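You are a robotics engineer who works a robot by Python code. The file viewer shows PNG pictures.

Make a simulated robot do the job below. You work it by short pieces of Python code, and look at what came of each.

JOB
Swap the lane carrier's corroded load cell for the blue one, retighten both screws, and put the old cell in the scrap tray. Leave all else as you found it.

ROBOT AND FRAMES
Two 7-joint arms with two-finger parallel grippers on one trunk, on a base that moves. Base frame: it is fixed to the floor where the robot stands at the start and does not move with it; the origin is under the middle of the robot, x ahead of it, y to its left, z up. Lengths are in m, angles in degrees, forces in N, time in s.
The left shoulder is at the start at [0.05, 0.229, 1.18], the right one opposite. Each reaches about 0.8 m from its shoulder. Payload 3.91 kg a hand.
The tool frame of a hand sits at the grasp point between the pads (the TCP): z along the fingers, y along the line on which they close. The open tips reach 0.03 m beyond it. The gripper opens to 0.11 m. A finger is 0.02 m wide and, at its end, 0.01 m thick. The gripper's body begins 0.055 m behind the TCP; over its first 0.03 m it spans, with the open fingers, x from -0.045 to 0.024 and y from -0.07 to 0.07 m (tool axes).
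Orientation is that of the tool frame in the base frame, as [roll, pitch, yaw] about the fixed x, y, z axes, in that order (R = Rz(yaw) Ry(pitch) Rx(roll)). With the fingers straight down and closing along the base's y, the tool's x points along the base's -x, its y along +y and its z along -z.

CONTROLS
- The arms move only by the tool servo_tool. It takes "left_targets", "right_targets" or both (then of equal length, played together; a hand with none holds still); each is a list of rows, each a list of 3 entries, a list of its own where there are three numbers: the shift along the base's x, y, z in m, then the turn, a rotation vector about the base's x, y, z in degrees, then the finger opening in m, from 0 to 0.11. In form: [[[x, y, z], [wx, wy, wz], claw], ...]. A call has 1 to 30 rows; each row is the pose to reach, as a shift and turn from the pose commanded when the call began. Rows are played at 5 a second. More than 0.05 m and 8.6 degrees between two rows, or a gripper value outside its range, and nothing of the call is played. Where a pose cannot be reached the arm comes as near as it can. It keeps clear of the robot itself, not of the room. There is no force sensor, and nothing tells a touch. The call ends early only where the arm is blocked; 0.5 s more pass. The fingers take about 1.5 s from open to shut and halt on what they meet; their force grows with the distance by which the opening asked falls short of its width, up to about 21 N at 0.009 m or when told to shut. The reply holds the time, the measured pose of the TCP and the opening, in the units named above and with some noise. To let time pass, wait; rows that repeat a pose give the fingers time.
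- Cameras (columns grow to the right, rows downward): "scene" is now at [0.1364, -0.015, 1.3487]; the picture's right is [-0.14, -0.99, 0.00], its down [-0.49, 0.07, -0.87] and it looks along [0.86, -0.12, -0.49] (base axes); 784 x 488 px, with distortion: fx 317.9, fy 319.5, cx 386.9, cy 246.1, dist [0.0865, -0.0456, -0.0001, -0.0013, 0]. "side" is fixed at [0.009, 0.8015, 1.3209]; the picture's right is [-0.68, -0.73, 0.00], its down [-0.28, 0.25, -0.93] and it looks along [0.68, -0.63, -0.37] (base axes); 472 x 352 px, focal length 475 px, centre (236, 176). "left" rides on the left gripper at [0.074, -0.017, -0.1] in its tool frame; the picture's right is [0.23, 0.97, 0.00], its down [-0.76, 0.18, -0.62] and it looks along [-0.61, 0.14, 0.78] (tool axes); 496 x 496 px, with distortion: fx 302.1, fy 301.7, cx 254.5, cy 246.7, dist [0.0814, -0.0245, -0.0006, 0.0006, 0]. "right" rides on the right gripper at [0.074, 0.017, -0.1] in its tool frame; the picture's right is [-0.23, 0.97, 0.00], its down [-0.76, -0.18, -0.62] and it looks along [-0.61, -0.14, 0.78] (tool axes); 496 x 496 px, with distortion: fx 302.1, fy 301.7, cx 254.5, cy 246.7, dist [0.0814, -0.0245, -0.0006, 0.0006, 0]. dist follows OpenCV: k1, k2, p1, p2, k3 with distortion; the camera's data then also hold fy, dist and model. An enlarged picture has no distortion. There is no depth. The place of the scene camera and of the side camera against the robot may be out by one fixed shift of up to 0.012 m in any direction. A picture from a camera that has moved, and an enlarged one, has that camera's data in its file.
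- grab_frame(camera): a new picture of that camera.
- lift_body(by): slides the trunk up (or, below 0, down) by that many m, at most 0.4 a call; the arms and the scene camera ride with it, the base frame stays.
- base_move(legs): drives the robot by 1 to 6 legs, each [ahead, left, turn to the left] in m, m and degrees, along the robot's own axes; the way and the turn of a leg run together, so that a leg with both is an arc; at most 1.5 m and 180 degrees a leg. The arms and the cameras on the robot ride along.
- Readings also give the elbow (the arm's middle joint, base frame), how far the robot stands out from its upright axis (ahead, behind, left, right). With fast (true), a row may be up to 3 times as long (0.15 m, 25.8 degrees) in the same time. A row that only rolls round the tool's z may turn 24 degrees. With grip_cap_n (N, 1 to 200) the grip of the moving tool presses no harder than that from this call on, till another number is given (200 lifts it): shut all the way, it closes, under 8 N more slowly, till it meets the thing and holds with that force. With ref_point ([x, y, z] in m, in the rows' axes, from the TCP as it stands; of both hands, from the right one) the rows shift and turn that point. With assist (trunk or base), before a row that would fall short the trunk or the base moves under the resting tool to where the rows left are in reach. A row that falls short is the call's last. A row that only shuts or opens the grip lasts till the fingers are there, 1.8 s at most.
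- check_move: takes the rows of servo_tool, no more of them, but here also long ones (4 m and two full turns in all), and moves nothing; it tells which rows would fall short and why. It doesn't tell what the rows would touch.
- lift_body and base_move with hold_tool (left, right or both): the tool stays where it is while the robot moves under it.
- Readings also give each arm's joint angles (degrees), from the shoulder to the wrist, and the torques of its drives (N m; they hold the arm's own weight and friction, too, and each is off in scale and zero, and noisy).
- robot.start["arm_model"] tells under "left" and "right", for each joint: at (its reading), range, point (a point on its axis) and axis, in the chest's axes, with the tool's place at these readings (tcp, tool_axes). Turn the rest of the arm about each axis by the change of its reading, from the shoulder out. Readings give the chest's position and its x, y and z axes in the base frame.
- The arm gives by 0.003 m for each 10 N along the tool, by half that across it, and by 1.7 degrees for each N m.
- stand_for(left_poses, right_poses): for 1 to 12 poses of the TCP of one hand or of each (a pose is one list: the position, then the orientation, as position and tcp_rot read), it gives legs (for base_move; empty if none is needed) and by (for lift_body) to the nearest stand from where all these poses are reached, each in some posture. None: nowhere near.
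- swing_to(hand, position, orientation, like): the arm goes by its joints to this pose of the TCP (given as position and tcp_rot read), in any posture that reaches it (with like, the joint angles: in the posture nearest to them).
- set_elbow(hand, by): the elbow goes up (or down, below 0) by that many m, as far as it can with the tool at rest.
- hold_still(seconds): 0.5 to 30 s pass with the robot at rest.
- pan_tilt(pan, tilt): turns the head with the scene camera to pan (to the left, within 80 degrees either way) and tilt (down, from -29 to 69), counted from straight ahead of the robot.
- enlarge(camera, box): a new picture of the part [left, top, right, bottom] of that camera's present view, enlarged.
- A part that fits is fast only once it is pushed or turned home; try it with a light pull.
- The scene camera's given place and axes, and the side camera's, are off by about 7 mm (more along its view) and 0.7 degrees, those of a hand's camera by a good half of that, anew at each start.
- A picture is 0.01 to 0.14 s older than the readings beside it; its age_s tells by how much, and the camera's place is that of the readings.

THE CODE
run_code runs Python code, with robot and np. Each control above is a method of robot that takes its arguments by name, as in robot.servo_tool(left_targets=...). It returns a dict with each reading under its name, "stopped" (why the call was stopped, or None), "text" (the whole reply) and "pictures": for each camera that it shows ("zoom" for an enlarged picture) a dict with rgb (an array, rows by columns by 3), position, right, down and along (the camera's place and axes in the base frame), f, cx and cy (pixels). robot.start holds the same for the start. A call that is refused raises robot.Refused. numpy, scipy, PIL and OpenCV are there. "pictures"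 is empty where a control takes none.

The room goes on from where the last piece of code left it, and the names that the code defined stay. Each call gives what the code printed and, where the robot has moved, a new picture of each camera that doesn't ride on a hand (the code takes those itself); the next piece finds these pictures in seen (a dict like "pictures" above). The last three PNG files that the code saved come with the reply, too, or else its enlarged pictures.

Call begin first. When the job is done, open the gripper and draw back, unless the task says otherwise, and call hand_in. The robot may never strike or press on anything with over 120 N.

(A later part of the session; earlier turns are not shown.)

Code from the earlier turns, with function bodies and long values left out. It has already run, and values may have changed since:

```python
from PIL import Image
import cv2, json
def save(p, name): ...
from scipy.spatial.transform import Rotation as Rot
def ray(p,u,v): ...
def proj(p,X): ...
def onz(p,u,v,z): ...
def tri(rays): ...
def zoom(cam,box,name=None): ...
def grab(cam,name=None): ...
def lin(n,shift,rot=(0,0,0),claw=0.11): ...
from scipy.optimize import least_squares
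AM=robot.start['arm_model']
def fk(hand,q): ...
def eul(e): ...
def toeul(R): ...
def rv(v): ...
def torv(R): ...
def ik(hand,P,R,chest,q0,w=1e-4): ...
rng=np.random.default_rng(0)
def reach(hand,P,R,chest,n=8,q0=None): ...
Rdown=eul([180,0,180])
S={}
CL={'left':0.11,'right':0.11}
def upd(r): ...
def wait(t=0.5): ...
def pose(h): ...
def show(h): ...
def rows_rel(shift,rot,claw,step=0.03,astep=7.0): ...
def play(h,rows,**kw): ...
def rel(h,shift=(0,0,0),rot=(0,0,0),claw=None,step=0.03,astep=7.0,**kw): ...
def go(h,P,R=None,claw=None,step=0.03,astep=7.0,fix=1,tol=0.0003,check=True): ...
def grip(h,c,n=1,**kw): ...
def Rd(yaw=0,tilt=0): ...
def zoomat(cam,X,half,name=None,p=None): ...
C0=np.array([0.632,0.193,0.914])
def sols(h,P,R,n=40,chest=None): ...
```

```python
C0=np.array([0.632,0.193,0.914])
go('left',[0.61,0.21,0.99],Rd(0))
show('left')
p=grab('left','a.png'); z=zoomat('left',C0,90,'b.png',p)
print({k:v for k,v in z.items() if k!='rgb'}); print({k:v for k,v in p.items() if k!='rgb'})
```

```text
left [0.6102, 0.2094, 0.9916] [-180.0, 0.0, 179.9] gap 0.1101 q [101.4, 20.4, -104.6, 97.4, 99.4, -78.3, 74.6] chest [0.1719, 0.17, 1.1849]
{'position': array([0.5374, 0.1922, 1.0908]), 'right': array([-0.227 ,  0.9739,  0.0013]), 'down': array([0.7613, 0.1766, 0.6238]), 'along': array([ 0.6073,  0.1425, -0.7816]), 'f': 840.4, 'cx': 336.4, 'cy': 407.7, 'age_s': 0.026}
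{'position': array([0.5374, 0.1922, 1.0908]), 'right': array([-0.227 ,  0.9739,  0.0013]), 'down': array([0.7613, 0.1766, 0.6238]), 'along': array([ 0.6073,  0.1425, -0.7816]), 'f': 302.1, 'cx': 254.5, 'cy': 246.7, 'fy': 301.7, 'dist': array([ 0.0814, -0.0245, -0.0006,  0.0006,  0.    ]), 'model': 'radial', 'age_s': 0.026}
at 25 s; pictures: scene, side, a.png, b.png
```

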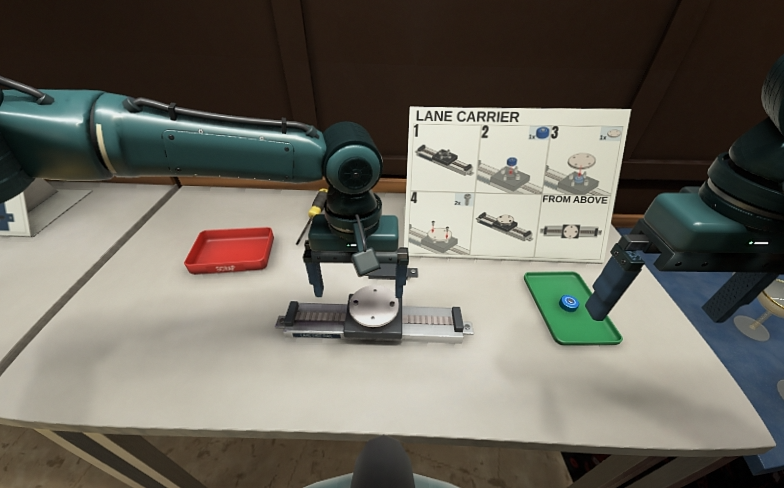

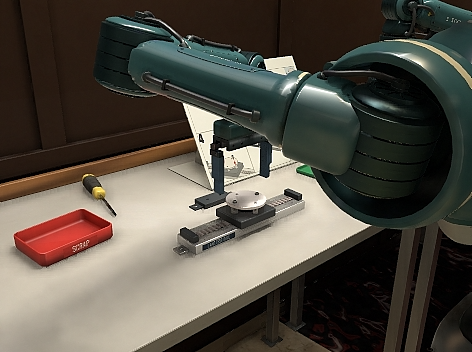

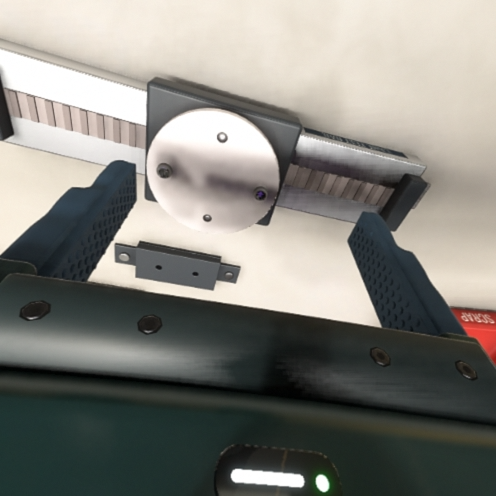

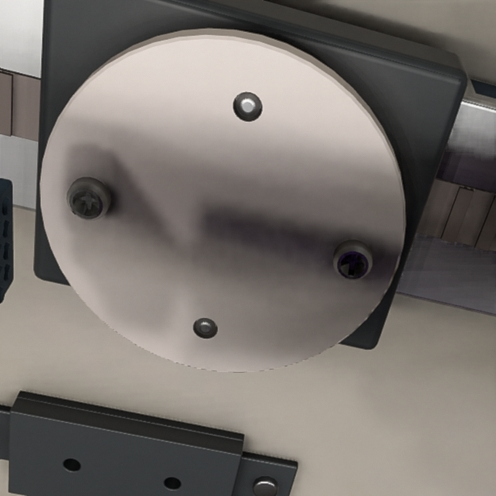

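```python
zoom('left',[145,151,185,191],'a.png'); zoom('left',[240,174,280,214],'b.png')
for i in range(3):
    wait(0.5); show('left')
for i in range(4):
    p_,R_=pose('left'); rel('left',np.array([0.61,0.21,0.99])-p_); show('left'); wait(0.5); show('left')
```

```text
left [0.6103, 0.2095, 0.9916] [-180.0, 0.0, 179.9] gap 0.1101 q [101.4, 20.4, -104.6, 97.4, 99.4, -78.3, 74.6] chest [0.172, 0.17, 1.1849]
left [0.6103, 0.2095, 0.9915] [-180.0, 0.0, 179.9] gap 0.1101 q [101.3, 20.4, -104.6, 97.4, 99.4, -78.3, 74.6] chest [0.172, 0.17, 1.1849]
left [0.6102, 0.2095, 0.9915] [-180.0, 0.0, 179.9] gap 0.1101 q [101.3, 20.4, -104.6, 97.4, 99.4, -78.3, 74.6] chest [0.172, 0.17, 1.1849]
left [0.6099, 0.2106, 0.9902] [-180.0, 0.0, 179.9] gap 0.1101 q [101.3, 20.4, -104.6, 97.3, 99.3, -78.2, 74.6] chest [0.172, 0.17, 1.1849]
left [0.6098, 0.2105, 0.9901] [-180.0, 0.0, 179.9] gap 0.1101 q [101.2, 20.3, -104.7, 97.3, 99.3, -78.2, 74.6] chest [0.172, 0.17, 1.1849]
left [0.6112, 0.21, 0.991] [-180.0, 0.0, 179.9] gap 0.1101 q [101.2, 20.3, -104.6, 97.1, 99.3, -78.3, 74.4] chest [0.172, 0.17, 1.1849]
left [0.6111, 0.2099, 0.9909] [-180.0, 0.0, 179.9] gap 0.1101 q [101.2, 20.3, -104.6, 97.1, 99.3, -78.3, 74.4] chest [0.172, 0.17, 1.1849]
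left [0.6102, 0.2103, 0.9896] [-180.0, 0.0, 179.9] gap 0.1101 q [101.2, 20.3, -104.6, 97.3, 99.3, -78.2, 74.6] chest [0.1719, 0.17, 1.1849]
left [0.6103, 0.2103, 0.9897] [-180.0, 0.0, 179.9] gap 0.1101 q [101.2, 20.3, -104.6, 97.3, 99.3, -78.2, 74.6] chest [0.1719, 0.17, 1.1849]
left [0.6104, 0.2103, 0.9897] [-180.0, 0.0, 179.9] gap 0.1101 q [101.2, 20.3, -104.6, 97.3, 99.3, -78.2, 74.6] chest [0.1719, 0.17, 1.1849]
left [0.6103, 0.2104, 0.9897] [-180.0, 0.0, 179.9] gap 0.1101 q [101.2, 20.3, -104.6, 97.3, 99.3, -78.2, 74.6] chest [0.172, 0.17, 1.1849]
at 30 s; pictures: scene, side, a.png, b.png
```

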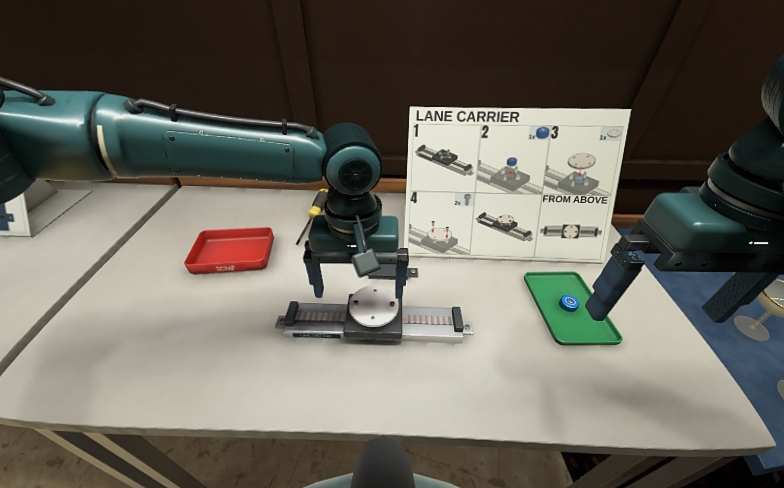

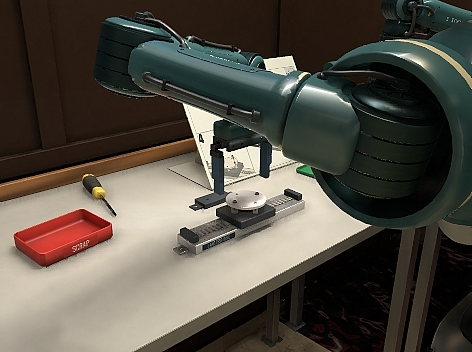

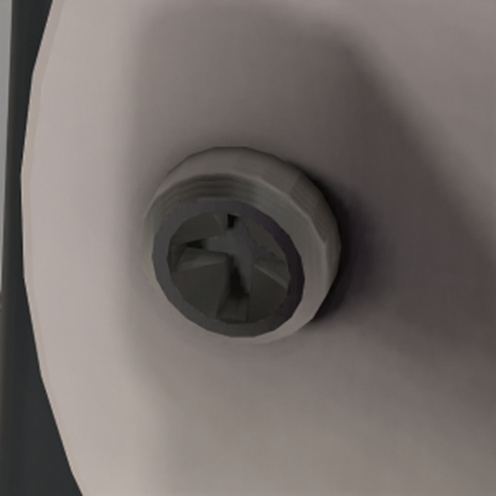

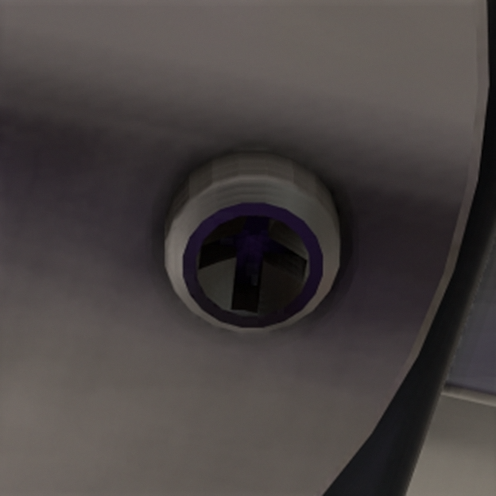

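```python
def ortho(p,Cc,half=0.01,res=0.00005):
    n=int(round(2*half/res)); g=(np.arange(n)-(n-1)/2)*res
    # up = +x, right = -y
    Y,X=np.meshgrid(Cc[1]-g,Cc[0]-g)
    uv=proj(p,np.c_[X.ravel(),Y.ravel(),np.full(X.size,Cc[2])]).astype(np.float32).reshape(n,n,2)
    return cv2.remap(np.asarray(p['rgb']).astype(np.uint8),uv[...,0],uv[...,1],cv2.INTER_CUBIC)
p=grab('left'); z=zoomat('left',C0,90,None,p)
F={}
F['pinF']=onz(z,247,105,0.914);F['pinB']=onz(z,205,327,0.914);F['holL']=onz(z,172,483,0.866);F['holR']=onz(z,72,464,0.866)
F['scrL']=onz(z,352,263,0.918);F['scrR']=onz(z,87,201,0.918)
print(F)
def views(h,poses,feats,half=41):
    out=[]
    for P,R in poses:
        go(h,P,R,fix=0); wait(0.7)
        p=grab(h); d={'pose':pose(h),'full':p,'z':{}}
        for k in feats:
            u,v=proj(p,F[k])[0]
            if 20<u<476 and 20<v<476: d['z'][k]=zoomat(h,F[k],half,None,p)
        out.append(d); show(h)
    return out
def lookpose(yaw,tilt=0,h=0.077,dx=-0.022,dy=0.017,Cc=C0):
    Rw=rv([0,0,yaw])@rv([0,-tilt,0]); return (Cc+Rw@np.array([dx,dy,h]),Rd(yaw,tilt))
VL=views('left',[lookpose(0),lookpose(0,0,0.14,0.0),lookpose(45,0,0.09),lookpose(80,0,0.09,-0.005),lookpose(0,20,0.1,0.0),lookpose(0,-20,0.1,0.0),lookpose(-45,0,0.08),lookpose(-90,0,0.09,-0.005),lookpose(-135,0,0.1,0.0),lookpose(-90,15,0.12,0.0)],list(F))
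def sheet(V,keys,name,half=0.01,res=0.000125):
    rows=[]
    for k in keys:
        rows.append(np.hstack([ortho(d['z'][k],F[k],half,res) if k in d['z'] else np.zeros((int(round(2*half/res)),)*2+(3,),np.uint8) for d in V]))
    Image.fromarray(np.vstack(rows)).save(name)
sheet(VL,list(F),'a.png')
```

```text
{'pinF': array([0.6   , 0.1879, 0.914 ]), 'pinB': array([0.6572, 0.1868, 0.914 ]), 'holL': array([0.7614, 0.1828, 0.866 ]), 'holR': array([0.76  , 0.1465, 0.866 ]), 'scrL': array([0.6291, 0.2176, 0.918 ]), 'scrR': array([0.6273, 0.1573, 0.918 ])}
left [0.6094, 0.2092, 0.9909] [-180.0, 0.0, 179.9] gap 0.1101 q [101.3, 20.2, -104.5, 97.2, 99.4, -78.4, 74.6] chest [0.172, 0.17, 1.1849]
left [0.6305, 0.2109, 1.0556] [-180.0, -0.1, -179.7] gap 0.1101 q [107.0, 19.4, -100.8, 90.8, 106.1, -85.1, 69.6] chest [0.172, 0.1692, 1.1824]
left [0.607, 0.1896, 1.0031] [179.6, 0.0, -135.2] gap 0.1101 q [104.8, 16.4, -106.4, 95.4, 103.5, -77.2, 120.2] chest [0.1711, 0.17, 1.1838]
left [0.6133, 0.191, 1.0052] [-179.7, -0.1, -99.8] gap 0.1101 q [106.4, 16.0, -108.5, 94.4, 105.1, -75.3, 154.0] chest [0.1712, 0.17, 1.184]
left [0.5978, 0.2091, 1.007] [-179.9, 20.1, 179.9] gap 0.1101 q [112.2, 20.5, -112.8, 114.3, 82.4, -69.0, 94.7] chest [0.1712, 0.17, 1.1838]
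left [0.6671, 0.2091, 1.0077] [179.8, -20.0, -179.8] gap 0.1101 q [98.7, 8.6, -105.7, 61.2, 119.8, -94.8, 50.0] chest [0.1712, 0.17, 1.1835]
left [0.6281, 0.221, 0.9938] [-179.9, -0.1, 135.0] gap 0.1101 q [101.8, 21.1, -104.8, 94.2, 100.4, -79.0, 25.6] chest [0.1715, 0.1694, 1.1822]
left [0.6491, 0.1989, 1.0048] [-179.9, -0.1, 89.9] gap 0.1101 q [99.7, 16.3, -101.5, 86.1, 100.0, -82.2, -22.1] chest [0.1708, 0.1702, 1.1857]
left [0.6434, 0.1785, 1.0128] [180.0, 0.3, 44.9] gap 0.1101 q [99.7, 13.8, -99.3, 85.0, 100.3, -83.9, -65.3] chest [0.169, 0.1688, 1.1819]
left [0.6495, 0.2266, 1.0309] [179.7, 14.9, 89.9] gap 0.1101 q [98.5, 29.6, -95.9, 93.7, 103.9, -74.4, -27.6] chest [0.169, 0.1688, 1.1824]
at 54 s; pictures: scene, side, a.png
```

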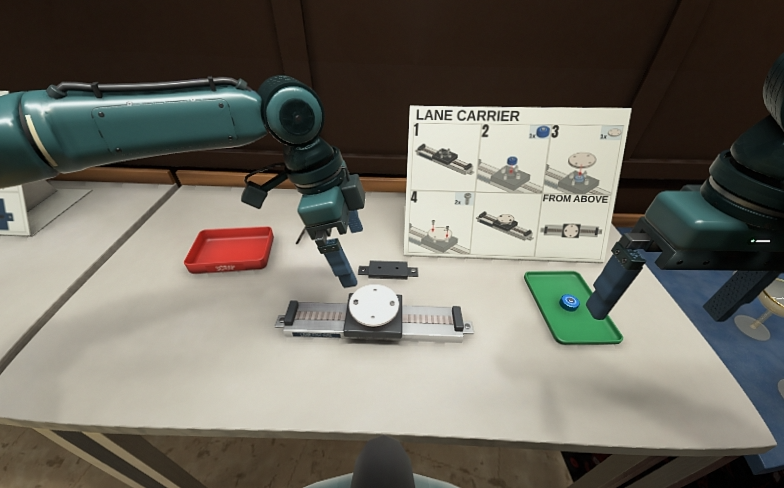

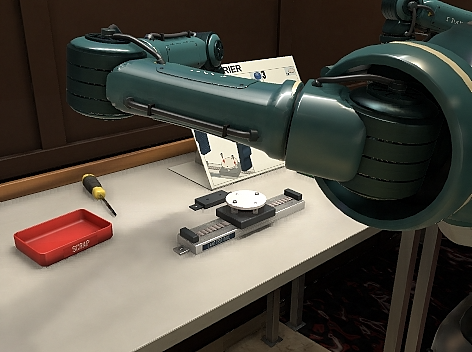

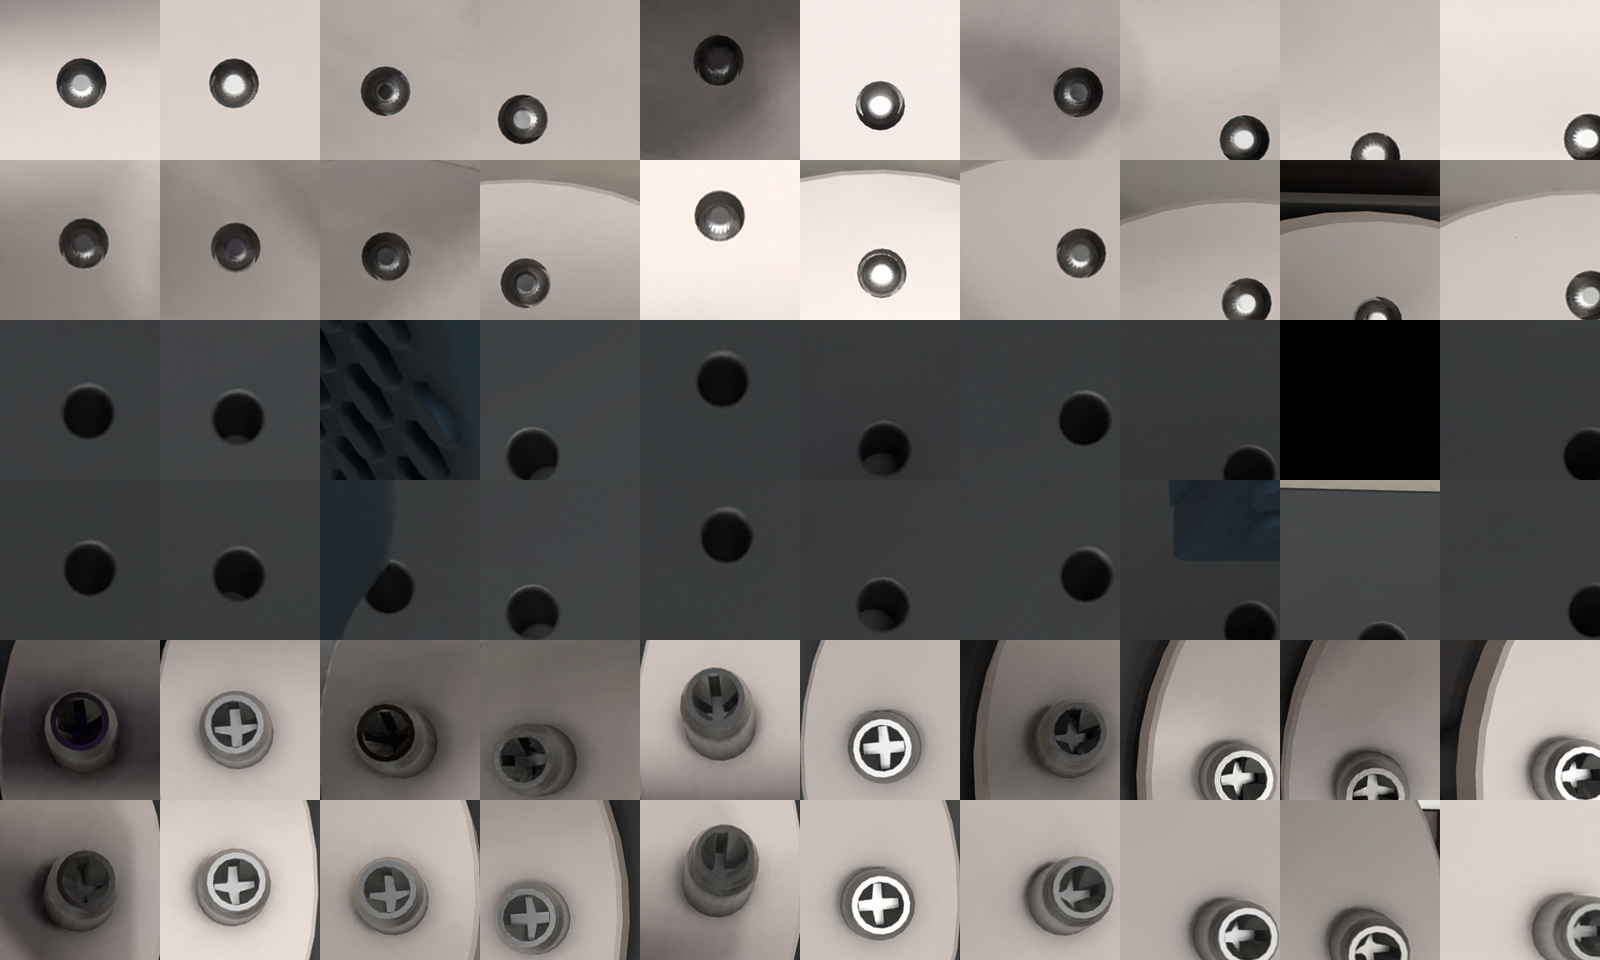

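```python
from scipy import ndimage as ndi
def findcirc(p,Cc,rad,half=0.016,res=0.0001,sign=1,rr=0.0003,srch=None):
    im=ortho(p,Cc,half,res).astype(float).mean(2); n=im.shape[0]
    im=np.log(ndi.gaussian_filter(im,1.0)+8)
    gy,gx=np.gradient(im); best=None
    mag=np.hypot(gx,gy)+1e-9; sc=np.minimum(mag,0.04)/mag; gx=gx*sc; gy=gy*sc
    for r_ in np.arange(rad-rr,rad+rr+1e-9,0.0001):
        R=r_/res; k=int(R+3); yy,xx=np.mgrid[-k:k+1,-k:k+1]; d=np.hypot(xx,yy)+1e-9
        w=np.exp(-(d-R)**2/2/0.7**2); w/=w.sum()
        s=cv2.filter2D(gx,-1,w*xx/d)+cv2.filter2D(gy,-1,w*yy/d)
        s=np.abs(s) if sign==0 else s*sign
        if srch:
            yy2,xx2=np.mgrid[:n,:n]; s=np.where(np.hypot(xx2-(n-1)/2,yy2-(n-1)/2)*res<srch,s,0)
        i,j=np.unravel_index(np.argmax(s[1:-1,1:-1]),(n-2,n-2)); i+=1;j+=1
        if best is None or s[i,j]>best[0]:
            di=0.5*(s[i-1,j]-s[i+1,j])/(s[i-1,j]-2*s[i,j]+s[i+1,j]-1e-12); dj=0.5*(s[i,j-1]-s[i,j+1])/(s[i,j-1]-2*s[i,j]+s[i,j+1]-1e-12)
            best=(s[i,j],i+di,j+dj,r_)
    s,i,j,r_=best
    return np.array([Cc[0]-(i-(n-1)/2)*res,Cc[1]-(j-(n-1)/2)*res,Cc[2]]),r_,s
def getobs(V,keys):
    obs=[]
    for i,d in enumerate(V):
        for k in keys:
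            if k in d['z']:
                X,r_,s=findcirc(d['z'][k],F[k],0.0031,half=0.018)
                print(i,k,X,round(r_,4),round(s,3))
                if s>0.028: obs.append((i,k,d['z'][k],proj(d['z'][k],X)[0]))
    return obs
obsL=getobs(VL,['pinF','pinB','holL','holR'])
def corr(p,c):
    q=dict(p); Rc=np.c_[p['right'],p['down'],p['along']]
    U,_,Vt=np.linalg.svd(Rc); Rc=U@Vt
    q['position']=np.array(p['position'])+Rc@c[:3]
    Rn=Rc@Rot.from_rotvec(c[3:6]).as_matrix()
    q['right'],q['down'],q['along']=Rn.T
    if len(c)>6:
        q['f']=p['f']*(1+c[6])
        if 'fy' in p: q['fy']=p['fy']*(1+c[6])
    return q
def bundle(obs,keys,nc=6):
    def f(x):
        c=x[:nc]; X=x[nc:].reshape(-1,3); out=[]
        for i,k,p,uv in obs:
            q=corr(p,c); Xk=X[keys.index(k)]
            out+=list((proj(q,Xk)[0]-uv)/q['f']*np.linalg.norm(Xk-q['position'])*1000)
        return np.array(out)
    s=least_squares(f,np.r_[np.zeros(nc),np.concatenate([F[k] for k in keys])],x_scale=0.001,loss='soft_l1',f_scale=0.3)
    cov=np.linalg.inv(s.jac.T@s.jac)*np.mean(s.fun**2)
    print('c',s.x[:3]*1000,np.degrees(s.x[3:6]),s.x[6:nc],'rms mm',np.sqrt(np.mean(s.fun**2))); print('sd',np.sqrt(np.diag(cov))*1000)
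    for k,X in zip(keys,s.x[nc:].reshape(-1,3)): print(k,X)
    return s
keys=['pinF','pinB','holL','holR']
s=bundle(obsL,keys); print(np.c_[[o[0] for o in obsL],s.fun.reshape(-1,2)])
s7=bundle(obsL,keys,7)
```

```text
0 pinF [0.5996 0.1878 0.914 ] 0.0031 0.04
0 pinB [0.6567 0.1863 0.914 ] 0.0031 0.04
0 holL [0.7597 0.1817 0.866 ] 0.0031 0.04
0 holR [0.7587 0.1453 0.866 ] 0.0031 0.04
1 pinF [0.5996 0.1887 0.914 ] 0.0031 0.04
1 pinB [0.6562 0.1873 0.914 ] 0.0031 0.039
1 holL [0.759 0.183 0.866] 0.0032 0.04
1 holR [0.758  0.1466 0.866 ] 0.0031 0.04
2 pinF [0.5986 0.1898 0.914 ] 0.0031 0.04
2 pinB [0.6551 0.1885 0.914 ] 0.0031 0.039
2 holL [0.7606 0.1866 0.866 ] 0.0029 0.02
2 holR [0.756  0.1476 0.866 ] 0.0028 0.035
3 pinF [0.5951 0.1926 0.914 ] 0.0031 0.04
3 pinB [0.6517 0.1911 0.914 ] 0.0031 0.039
3 holL [0.7543 0.1861 0.866 ] 0.0032 0.04
3 holR [0.7532 0.1498 0.866 ] 0.0032 0.04
4 pinF [0.6024 0.1881 0.914 ] 0.0031 0.039
4 pinB [0.6601 0.1868 0.914 ] 0.0031 0.04
4 holL [0.7636 0.1824 0.866 ] 0.0031 0.04
4 holR [0.7627 0.1457 0.866 ] 0.003 0.04
5 pinF [0.5968 0.1879 0.914 ] 0.0031 0.04
5 pinB [0.653  0.1866 0.914 ] 0.0031 0.039
5 holL [0.755  0.1823 0.866 ] 0.0032 0.04
5 holR [0.7541 0.1462 0.866 ] 0.0032 0.04
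6 pinF [0.5985 0.1832 0.914 ] 0.0031 0.04
6 pinB [0.6555 0.1817 0.914 ] 0.0031 0.04
6 holL [0.7588 0.1773 0.866 ] 0.0031 0.04
6 holR [0.7578 0.1408 0.866 ] 0.003 0.04
7 pinF [0.5925 0.1824 0.914 ] 0.0031 0.04
7 pinB [0.6493 0.181  0.914 ] 0.0031 0.04
7 holL [0.7521 0.1767 0.866 ] 0.0032 0.04
7 holR [0.7513 0.1403 0.866 ] 0.0031 0.04
8 pinF [0.5904 0.186  0.914 ] 0.0031 0.04
8 pinB [0.6469 0.1846 0.914 ] 0.0031 0.038
8 holR [0.7487 0.1439 0.866 ] 0.0033 0.04
9 pinF [0.5926 0.1793 0.914 ] 0.0031 0.04
9 pinB [0.6501 0.178  0.914 ] 0.0031 0.04
9 holL [0.7543 0.1741 0.866 ] 0.0031 0.04
9 holR [0.7534 0.1372 0.866 ] 0.0032 0.04
c [ 0.7091  2.8738 -3.1425] [ 0.9274  0.2633 -0.5087] [] rms mm 0.6936648065034028
sd [ 2.3877  2.2806  3.3338 10.095  13.2965 11.1079  0.8469  0.8805  1.8478  0.7895  0.5902  1.8781  1.7038  2.0399  1.9553  1.9146  2.0122  2.0277]
pinF [0.5953 0.1879 0.9223]
pinB [0.6503 0.1871 0.9222]
holL [0.7512 0.1834 0.8726]
holR [0.751  0.1476 0.8722]
[[ 0.     -0.3286 -0.1454]
 [ 0.     -0.2407 -0.1243]
 [ 0.     -0.2259  0.1792]
 [ 0.     -0.3162  0.0066]
 [ 1.     -0.6775 -0.2766]
 [ 1.     -0.589  -0.4697]
 [ 1.     -0.8225 -0.1213]
 [ 1.     -0.8134 -0.1037]
 [ 2.      1.0692  1.5169]
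 [ 2.      1.0846  1.46  ]
 [ 2.      1.2677  1.3334]
 [ 3.     -0.6316  0.4177]
 [ 3.     -0.4047  0.4954]
 [ 3.      0.8158  0.6116]
 [ 3.      0.9159  0.6004]
 [ 4.     -0.6572  0.3196]
 [ 4.     -0.5653  0.3696]
 [ 4.     -0.2473  0.1854]
 [ 4.     -0.2359 -0.1513]
 [ 5.      0.1334 -0.6869]
 [ 5.      0.0276 -0.7659]
 [ 5.     -0.781   0.3832]
 [ 5.     -1.0367  0.4255]
 [ 6.     -0.1601 -1.2665]
 [ 6.     -0.1951 -0.9671]
 [ 6.     -0.1555 -0.663 ]
 [ 6.     -0.1647 -0.4457]
 [ 7.      1.3085 -0.571 ]
 [ 7.      1.0824 -0.472 ]
 [ 7.      1.1483 -0.1178]
 [ 7.      1.3587  0.0645]
 [ 8.      0.7095  0.8724]
 [ 8.      0.511   0.7716]
 [ 8.      0.3777  1.1637]
 [ 9.      1.2838 -0.3517]
 [ 9.      0.5127 -0.3195]
 [ 9.     -0.055  -0.33  ]
 [ 9.      0.4216 -0.3895]]
c [0.3361 1.9696 3.6375] [ 0.8812  0.3288 -0.462 ] [-0.0244] rms mm 0.6655287604614702
sd [ 2.0038  1.4263  4.0702  5.2772 11.1243  9.564  11.4899  0.7227  0.8     1.4287  0.6976  0.5362  1.5717  1.3991  1.6366  1.7712  1.4612  1.7267
  1.6897]
pinF [0.5957 0.1881 0.9223]
pinB [0.6501 0.1872 0.9219]
holL [0.7512 0.1833 0.8717]
holR [0.7506 0.1477 0.8717]
at 54 s; pictures: none, as the robot has not moved
```

```python
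dat=[([0.6094,0.2092,0.9909],[101.3,20.2,-104.5,97.2,99.4,-78.4,74.6],[0.172,0.17,1.1849]),
([0.6305,0.2109,1.0556],[107.0,19.4,-100.8,90.8,106.1,-85.1,69.6],[0.172,0.1692,1.1824]),
([0.607,0.1896,1.0031],[104.8,16.4,-106.4,95.4,103.5,-77.2,120.2],[0.1711,0.17,1.1838]),
([0.6133,0.191,1.0052],[106.4,16.0,-108.5,94.4,105.1,-75.3,154.0],[0.1712,0.17,1.184]),
([0.5978,0.2091,1.007],[112.2,20.5,-112.8,114.3,82.4,-69.0,94.7],[0.1712,0.17,1.1838]),
([0.6671,0.2091,1.0077],[98.7,8.6,-105.7,61.2,119.8,-94.8,50.0],[0.1712,0.17,1.1835]),
([0.6281,0.221,0.9938],[101.8,21.1,-104.8,94.2,100.4,-79.0,25.6],[0.1715,0.1694,1.1822]),
([0.6491,0.1989,1.0048],[99.7,16.3,-101.5,86.1,100.0,-82.2,-22.1],[0.1708,0.1702,1.1857]),
([0.6434,0.1785,1.0128],[99.7,13.8,-99.3,85.0,100.3,-83.9,-65.3],[0.169,0.1688,1.1819]),
([0.6495,0.2266,1.0309],[98.5,29.6,-95.9,93.7,103.9,-74.4,-27.6],[0.169,0.1688,1.1824])]
for (P,q,c),d in zip(dat,VL):
    pp_,R_=d['pose']; f=d['full']
    print((np.array(P)-fk('left',q)[0]-c)*1000, torv(R_@fk('left',q)[1].T), R_.T@(f['position']-pp_), R_.T@f['along'])
go('left',[0.55,0.33,1.0],Rd(0),fix=0)
FV=[]
for g in [0.11,0.07,0.03,0.0]:
    grip('left',g); wait(0.7); p=grab('left'); FV.append((S['left_finger_gap'],pose('left'),p))
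Image.fromarray(np.vstack([np.hstack([FV[0][2]['rgb'],FV[1][2]['rgb']]),np.hstack([FV[2][2]['rgb'],FV[3][2]['rgb']])])).save('a.png')
print([f[0] for f in FV])
zoom('left',[190,150,330,290],'b.png')
```

```text
[-2.1038 -0.0362 -0.0125] [-0.0327 -0.0033 -0.0078] [ 0.0729 -0.018  -0.1005] [-0.6066  0.1417  0.7822]
[-2.3406  0.8283  0.2951] [-0.0872 -0.0278 -0.136 ] [ 0.0722 -0.0179 -0.0996] [-0.6067  0.1445  0.7816]
[-0.1588 -0.382   0.794 ] [ 0.0712  0.0778 -0.0155] [ 0.0747 -0.0192 -0.0983] [-0.6058  0.1415  0.7829]
[-0.2508  0.1508  1.9386] [ 0.0084 -0.1768  0.1033] [ 0.0755 -0.0173 -0.0981] [-0.6069  0.1411  0.7821]
[-0.6301 -0.8503  0.6659] [-0.011   0.0205  0.0138] [ 0.0736 -0.017  -0.099 ] [-0.609   0.1429  0.7802]
[-0.4958 -1.0445 -0.6112] [-0.031   0.0149  0.0652] [ 0.0734 -0.0163 -0.0996] [-0.6056  0.1423  0.783 ]
[-0.5338  0.6072  0.2965] [-0.0882  0.1231  0.0599] [ 0.0723 -0.0177 -0.0999] [-0.6074  0.1438  0.7813]
[ 0.2715 -0.1409  0.2817] [-0.0597  0.0209  0.1616] [ 0.0723 -0.0175 -0.0989] [-0.607   0.1399  0.7823]
[2.085  0.2263 0.6667] [-0.0522  0.0106  0.0762] [ 0.0748 -0.0175 -0.0995] [-0.6069  0.1402  0.7823]
[1.9723 1.7895 1.5397] [ 0.0619 -0.0101  0.0933] [ 0.0725 -0.0175 -0.1   ] [-0.6074  0.1432  0.7815]
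[0.1101, 0.07, 0.0302, 0.0001]
at 63 s; pictures: scene, side, a.png, b.png
```

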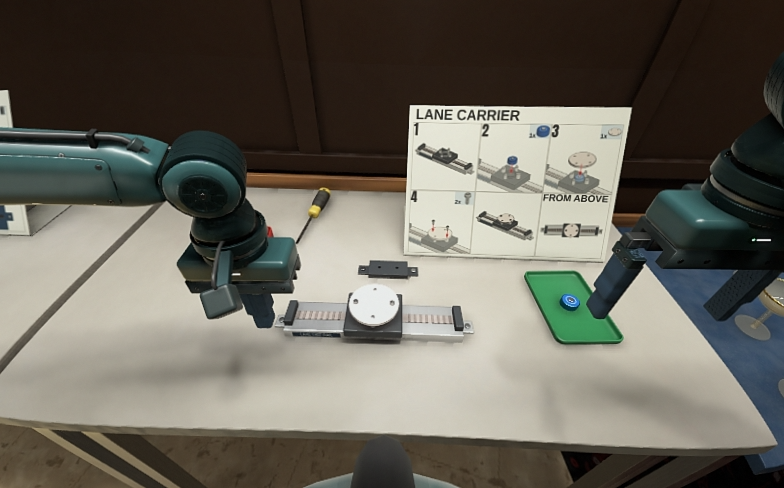

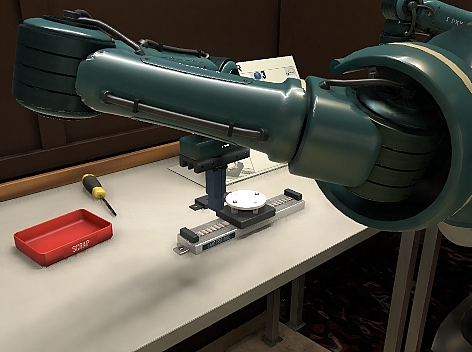

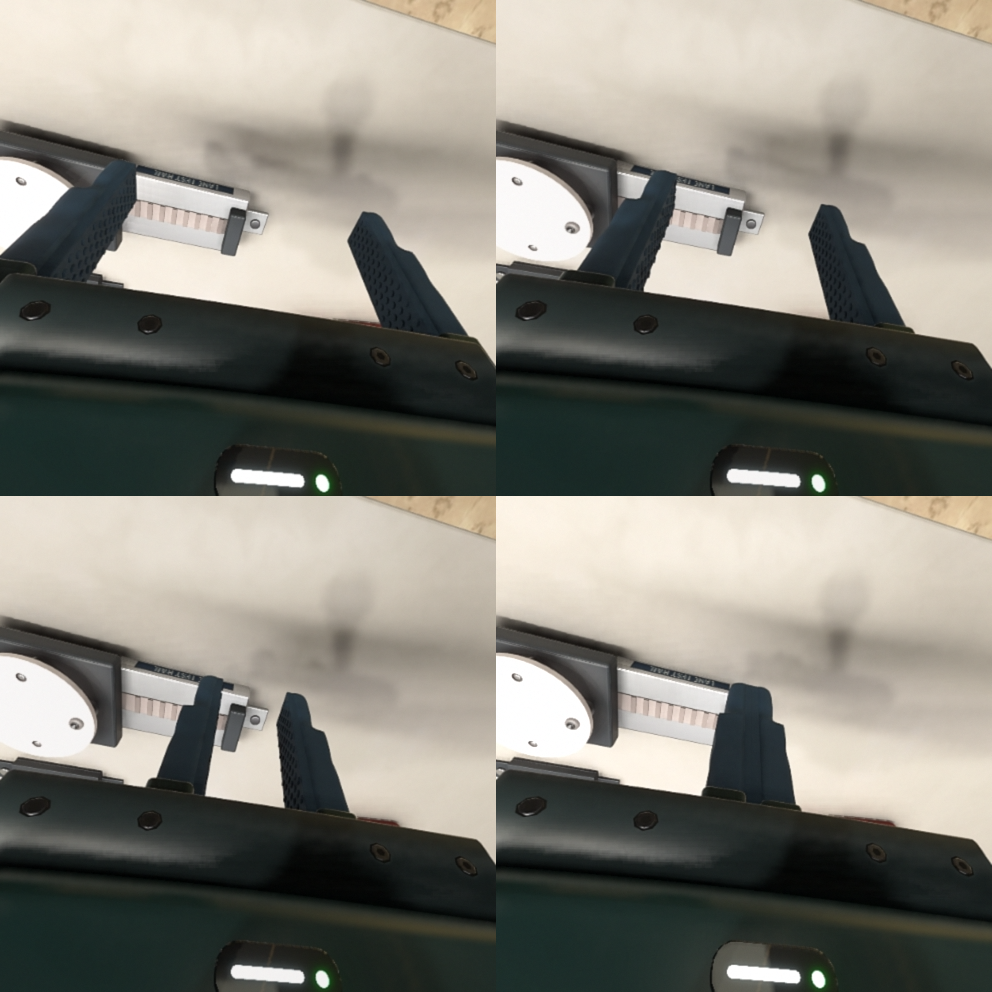

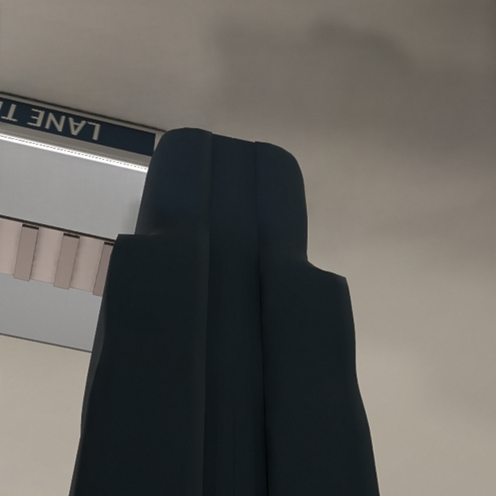

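```python
def meanmount(V):
    ts=[];Rs=[]
    for d in V:
        pp_,R_=d['pose']; f=d['full']; ts.append(R_.T@(f['position']-pp_)); Rs.append(R_.T@np.c_[f['right'],f['down'],f['along']])
    return np.mean(ts,0),Rot.from_matrix(np.array(Rs)).mean().as_matrix()
tm,Rm_=meanmount(VL); print(tm,Rm_)
def withpose(p,P,R,tm,Rm):
    q=dict(p); q['position']=P+R@tm; q['right'],q['down'],q['along']=(R@Rm).T; return q
cm=np.mean([d[2] for d in dat],0)
def campose(f):
    Rc=Rot.from_matrix(np.c_[f['right'],f['down'],f['along']]).as_matrix(); R=Rc@Rm_.T; return f['position']-R@tm,R
src={'cam':[campose(d['full']) for d in VL],'tcp':[d['pose'] for d in VL],
 'fkconst':[(fk('left',q)[0]+cm,fk('left',q)[1]) for P,q,c in dat],'fkchest':[(fk('left',q)[0]+c,fk('left',q)[1]) for P,q,c in dat]}
src['avg']=[(np.mean([src[k][i][0] for k in('cam','tcp','fkconst')],0),Rot.from_matrix(np.array([src[k][i][1] for k in('cam','tcp','fkconst')])).mean().as_matrix()) for i in range(10)]
for k in src:
    print('==',k); ob=[(i,kk,withpose(p,*src[k][i],tm,Rm_),uv) for i,kk,p,uv in obsL if not(i==2 and kk=='holR')]
    s=bundle(ob,keys)
```

```text
[ 0.0734 -0.0176 -0.0994] [[ 0.2275 -0.7615 -0.6069]
 [ 0.9738  0.1777  0.1421]
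 [-0.0004 -0.6233  0.782 ]]
== cam
c [ 1.0404  2.5007 -2.9758] [ 0.8758  0.1443 -0.4213] [] rms mm 0.6751281054509116
sd [ 2.1513  2.3363  3.2691 10.3336 11.8227  9.4924  0.8361  0.8093  1.7135  0.7404  0.5501  1.7346  1.6671  1.8112  1.8088  1.7753  1.7758  1.8772]
pinF [0.5953 0.188  0.922 ]
pinB [0.6502 0.1871 0.9219]
holL [0.7511 0.1831 0.8725]
holR [0.7505 0.1477 0.8726]
== tcp
c [ 4.0377 -3.4477 -6.3024] [-0.6628 -0.6876  0.4417] [] rms mm 0.48720437359298113
sd [1.435  1.0161 1.6323 3.695  7.8841 6.7862 0.3664 0.4902 0.9552 0.3176 0.3848 0.8925 0.9077 1.295  0.9536 0.988  1.3387 1.1433]
pinF [0.5938 0.1892 0.9192]
pinB [0.6502 0.1872 0.9195]
holL [0.7519 0.1815 0.8733]
holR [0.7501 0.1457 0.874 ]
== fkconst
c [ 2.6303  1.4103 -5.5586] [ 0.6467 -0.206   0.0262] [] rms mm 0.44546403016983677
sd [1.2624 0.9057 2.2405 3.8654 7.3227 6.4491 0.4063 0.3701 0.7435 0.2788 0.2964 0.8431 1.1769 1.1511 1.1732 1.2675 1.1805 1.0457]
pinF [0.594  0.1888 0.9198]
pinB [0.6501 0.1873 0.9195]
holL [0.7526 0.1823 0.8697]
holR [0.7518 0.1461 0.8695]
== fkchest
c [ 2.725   0.8915 -1.5574] [ 0.852  -0.4925  0.8268] [] rms mm 0.6718284502367747
sd [ 1.825   1.5347  2.8784  6.7417 11.184  11.8117  0.6208  0.6346  1.0415  0.472   0.4573  1.1691  1.6357  1.9772  2.061   1.5976  2.0686  2.0944]
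pinF [0.5947 0.1897 0.9198]
pinB [0.6497 0.1874 0.9194]
holL [0.7506 0.1812 0.8698]
holR [0.7487 0.1456 0.8701]
== avg
c [ 2.465   0.2842 -5.6826] [ 0.2566 -0.1667 -0.0595] [] rms mm 0.3236860380297422
sd [0.8185 0.5323 1.2004 2.2874 4.7605 4.2295 0.2369 0.2516 0.4739 0.1816 0.195  0.5005 0.6379 0.7486 0.6184 0.6779 0.7629 0.6238]
pinF [0.5942 0.1886 0.9203]
pinB [0.6503 0.1872 0.9203]
holL [0.7522 0.1826 0.872 ]
holR [0.7514 0.1465 0.8718]
at 63 s; pictures: none, as the robot has not moved
```

```python
CMD={}; LOG={'left':[],'right':[]}
def resetcmd(h): CMD[h]=pose(h); LOG[h]=[]
def play(h,rows,**kw):
    r=upd(robot.servo_tool(**{h+'_targets':rows},**kw))
    P,R=CMD[h]; sh=np.array(rows[-1][0]); dR=rv(rows[-1][1])
    rp=np.array(kw.get('ref_point',[0,0,0.]))
    CMD[h]=(P+rp+sh-dR@rp,dR@R)
    return r
def log(h):
    LOG[h].append(dict(cmd=CMD[h],tcp=pose(h),q=np.array(S[h+'_joint angles']),chest=np.array(S['chest position'])))
def go(h,P,R=None,claw=None,step=0.03,astep=7.0,check=True,settle=0.5):
    p,Rm=CMD[h]
    if R is None: R=Rm
    P=np.array(P,float)
    if check:
        t=robot.check_move(**{h+'_targets':rows_rel(P-p,torv(R@Rm.T),CL[h],0.06,15)})['text']
        if 'every row is in reach' not in t: raise RuntimeError(t)
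    r=rel(h,P-p,torv(R@Rm.T),claw,step,astep)
    if r.get('stopped'): raise RuntimeError('stopped')
    if settle: wait(settle); log(h)
    return r
wait(); resetcmd('left'); resetcmd('right')
go('left',[0.56,0.48,1.0],Rd(0))
FT=[]
for g,bl,br in [(0.11,[85,145,168,228],[325,190,408,273]),(0.06,[135,155,218,238],[270,180,353,263])]:
    grip('left',g); wait(0.7)
    FT.append((S['left_finger_gap'],zoom('left',bl),zoom('left',br)))
Image.fromarray(np.vstack([np.hstack([f[1]['rgb'],f[2]['rgb']]) for f in FT])).save('a.png')
```

```text
at 70 s; pictures: scene, side, a.png
```

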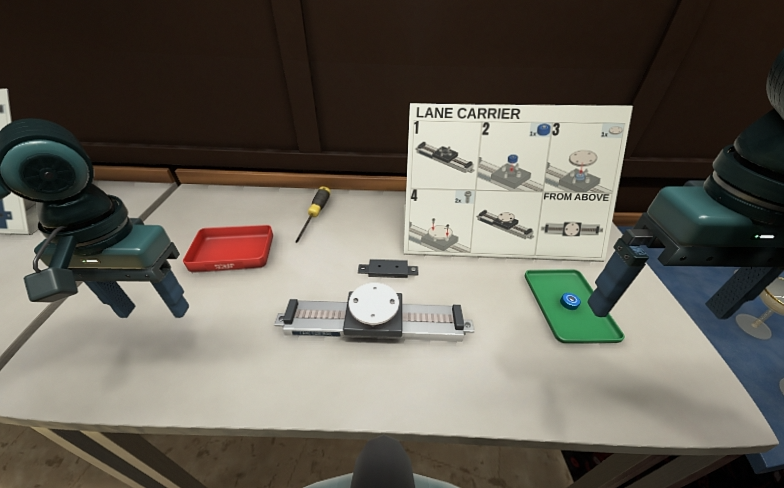

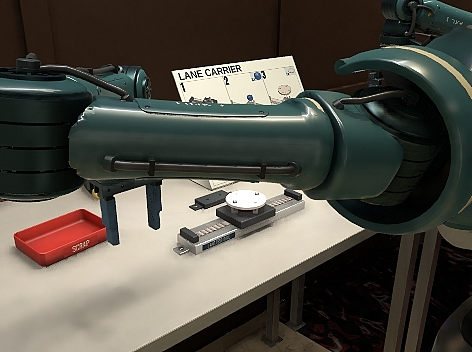

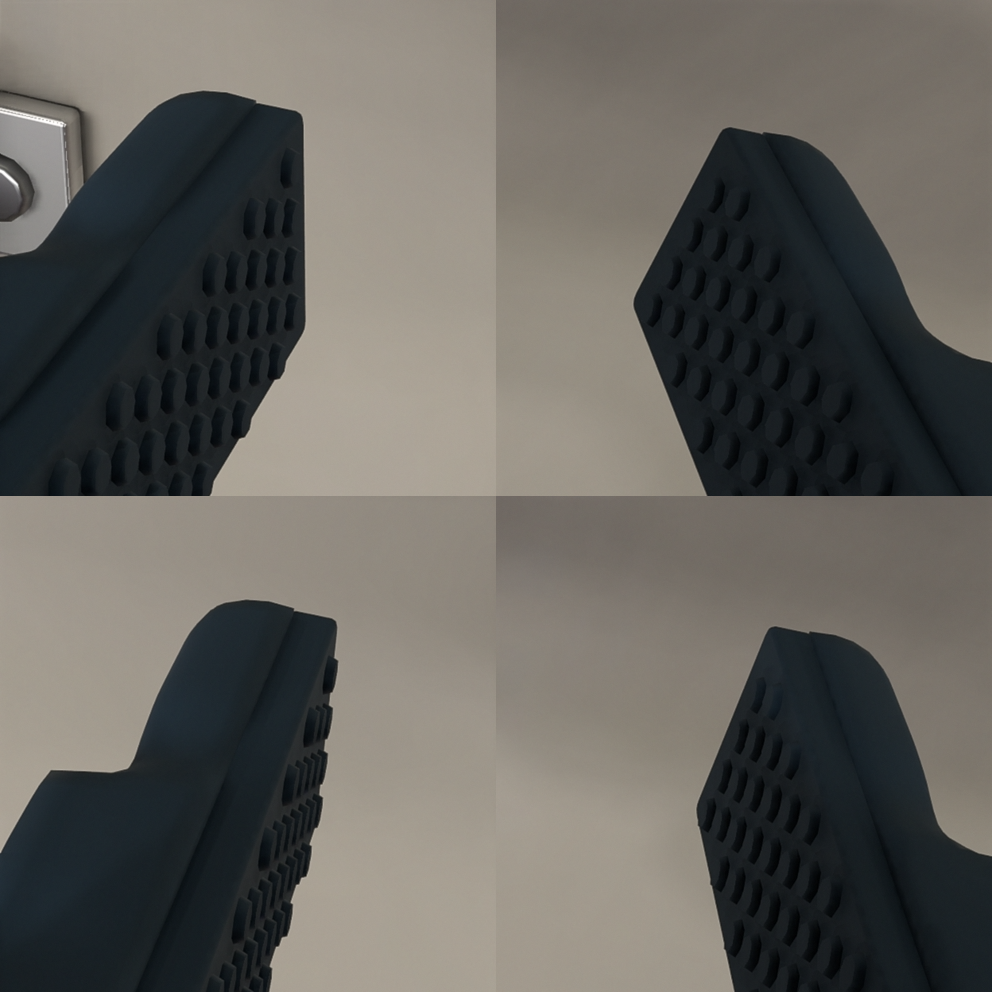

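```python
fingL=[(FT[0][1],(302,112),1,-1,FT[0][0]),(FT[0][1],(306,330),-1,-1,FT[0][0]),(FT[0][2],(229,126),1,1,FT[0][0]),(FT[0][2],(136,303),-1,1,FT[0][0]),
       (FT[1][1],(337,123),1,-1,FT[1][0]),(FT[1][2],(276,130),1,1,FT[1][0]),(FT[1][2],(200,314),-1,1,FT[1][0])]
grip('left',0.11)
F.update(pinF=np.array([0.5942,0.1886,0.920]),pinB=np.array([0.6503,0.1872,0.920]),holL=np.array([0.7522,0.1826,0.872]),holR=np.array([0.7514,0.1465,0.872]))
C0=(F['pinF']+F['pinB'])/2
F['scrL']=C0+[0.0008,0.030,0.004];F['scrR']=C0+[-0.0008,-0.030,0.004]
def views(h,poses,feats,half=41):
    out=[]
    for P,R in poses:
        go(h,P,R,settle=0.8)
        p=grab(h); d={'pose':pose(h),'full':p,'z':{},'log':LOG[h][-1]}
        for k in feats:
            u,v=proj(p,F[k])[0]
            if 20<u<476 and 20<v<476: d['z'][k]=zoomat(h,F[k],half,None,p)
        out.append(d)
    return out
lp=lambda *a: lookpose(*a,Cc=C0)
VL2=views('left',[lp(0,0,0.06,-0.005,0.0),lp(0,25,0.07,0.0),lp(0,0,0.15,0.03,-0.04),lp(0,-25,0.07,0.0),lp(35,-10,0.07,0.0,0.0),lp(85,0,0.07,0.0,-0.01),lp(85,20,0.08,0.0,0.0),lp(20,0,0.06,0.01,0.02),
   lp(-45,15,0.07,0.0),lp(-90,0,0.06,0.0,0.0),lp(-90,-20,0.08,0.0),lp(-135,0,0.08,0.01),lp(-175,0,0.10,0.03,0.0),lp(-120,20,0.10,0.02,0.0),lp(-60,0,0.14,0.02,0.0)],list(F))
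for d in VL2:
    l=d['log']; cp=campose(d['full'])
    print((l['tcp'][0]-l['cmd'][0])*1000,(cp[0]-l['cmd'][0])*1000,(fk('left',l['q'])[0]+cm-l['cmd'][0])*1000,torv(l['tcp'][1]@l['cmd'][1].T),l['chest'])
```

```text
[ 0.75 -1.5   0.5 ] [ 0.9814 -0.3174  1.2188] [ 1.0737 -1.2678  3.38  ] [0.0998 0.1002 0.1999] [0.1709 0.1698 1.1807]
[ 1.0333 -0.2    -1.4415] [ 0.3676 -0.0428 -1.093 ] [1.0575 0.2708 6.3387] [ 0.0906 -0.1     0.0423] [0.1704 0.1693 1.1766]
[ 0.25 -0.9   0.4 ] [ 0.0636 -0.4751  0.8299] [0.1933 0.035  4.7716] [-0.0999 -0.1001  0.0999] [0.1716 0.1687 1.1791]
[ 1.5667 -0.6    -0.2415] [ 2.1206 -3.7445  0.3302] [ 1.01   -2.4187 -0.219 ] [-0.3625 -0.0003  0.269 ] [0.17   0.1704 1.1835]
[ 0.7929 -0.572  -0.6365] [ 0.6978 -0.7265 -0.5263] [ 0.9495 -0.2625 -1.2898] [-0.276   0.0511 -0.0649] [0.1699 0.1704 1.1836]
[-0.2119  0.1716 -0.7   ] [0.6976 0.0398 0.7005] [ 0.7635  0.2107 -2.9422] [-0.0173 -0.1993  0.1   ] [0.1706 0.1691 1.187 ]
[ 2.3347  1.3575 -1.4754] [-0.5221  0.6119  0.3243] [ 0.4535  0.7905 -3.2286] [-0.1237 -0.2724  0.0976] [0.1706 0.1691 1.187 ]
[-0.6065  0.3859 -0.4   ] [ 0.4135 -0.2759 -0.2987] [ 0.3525  0.3611 -1.1348] [-0.2135 -0.2905 -0.0005] [0.171  0.1698 1.1829]
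[ 1.7401  0.0683 -0.9148] [ 1.5981 -0.357   0.5729] [ 0.9071  0.1384 -3.7003] [-0.2073  0.0659 -0.0519] [0.1712 0.1699 1.1864]
[1.25 1.2  0.  ] [ 0.5256 -0.0829 -0.378 ] [ 1.9626  0.0733 -1.2022] [-0.2  0.  -0. ] [0.171  0.1689 1.1842]
[ 0.75   -0.0384 -0.0754] [ 2.7491 -0.5208  0.0966] [ 1.329  -0.6774 -2.2167] [-0.1002  0.2819  0.2024] [0.1706 0.1691 1.1857]
[0.8003 0.5919 1.5   ] [ 2.4166 -0.4215  1.4927] [0.9919 0.2877 2.2957] [ 0.0707  0.3536 -0.0005] [0.1701 0.1691 1.1806]
[ 0.0358  0.5147 -0.1   ] [-0.7815 -0.475   0.3491] [ 0.6036 -0.0573 -1.3502] [0.0996 0.0087 0.    ] [0.1715 0.1682 1.1844]
[ 0.9459  0.1561 -0.0097] [2.5096 0.1759 0.4485] [ 0.9984 -0.3929 -2.8909] [ 0.3144  0.144  -0.2021] [0.1711 0.1706 1.1867]
[-0.75   -1.5795  0.2   ] [ 0.4606 -1.0031  1.0684] [ 0.0061 -0.3882  1.2084] [-0.1866  0.1232 -0.0002] [0.1707 0.169  1.1824]
at 110 s; pictures: scene, side, 345_zoom.png, 346_zoom.png, 347_zoom.png
```

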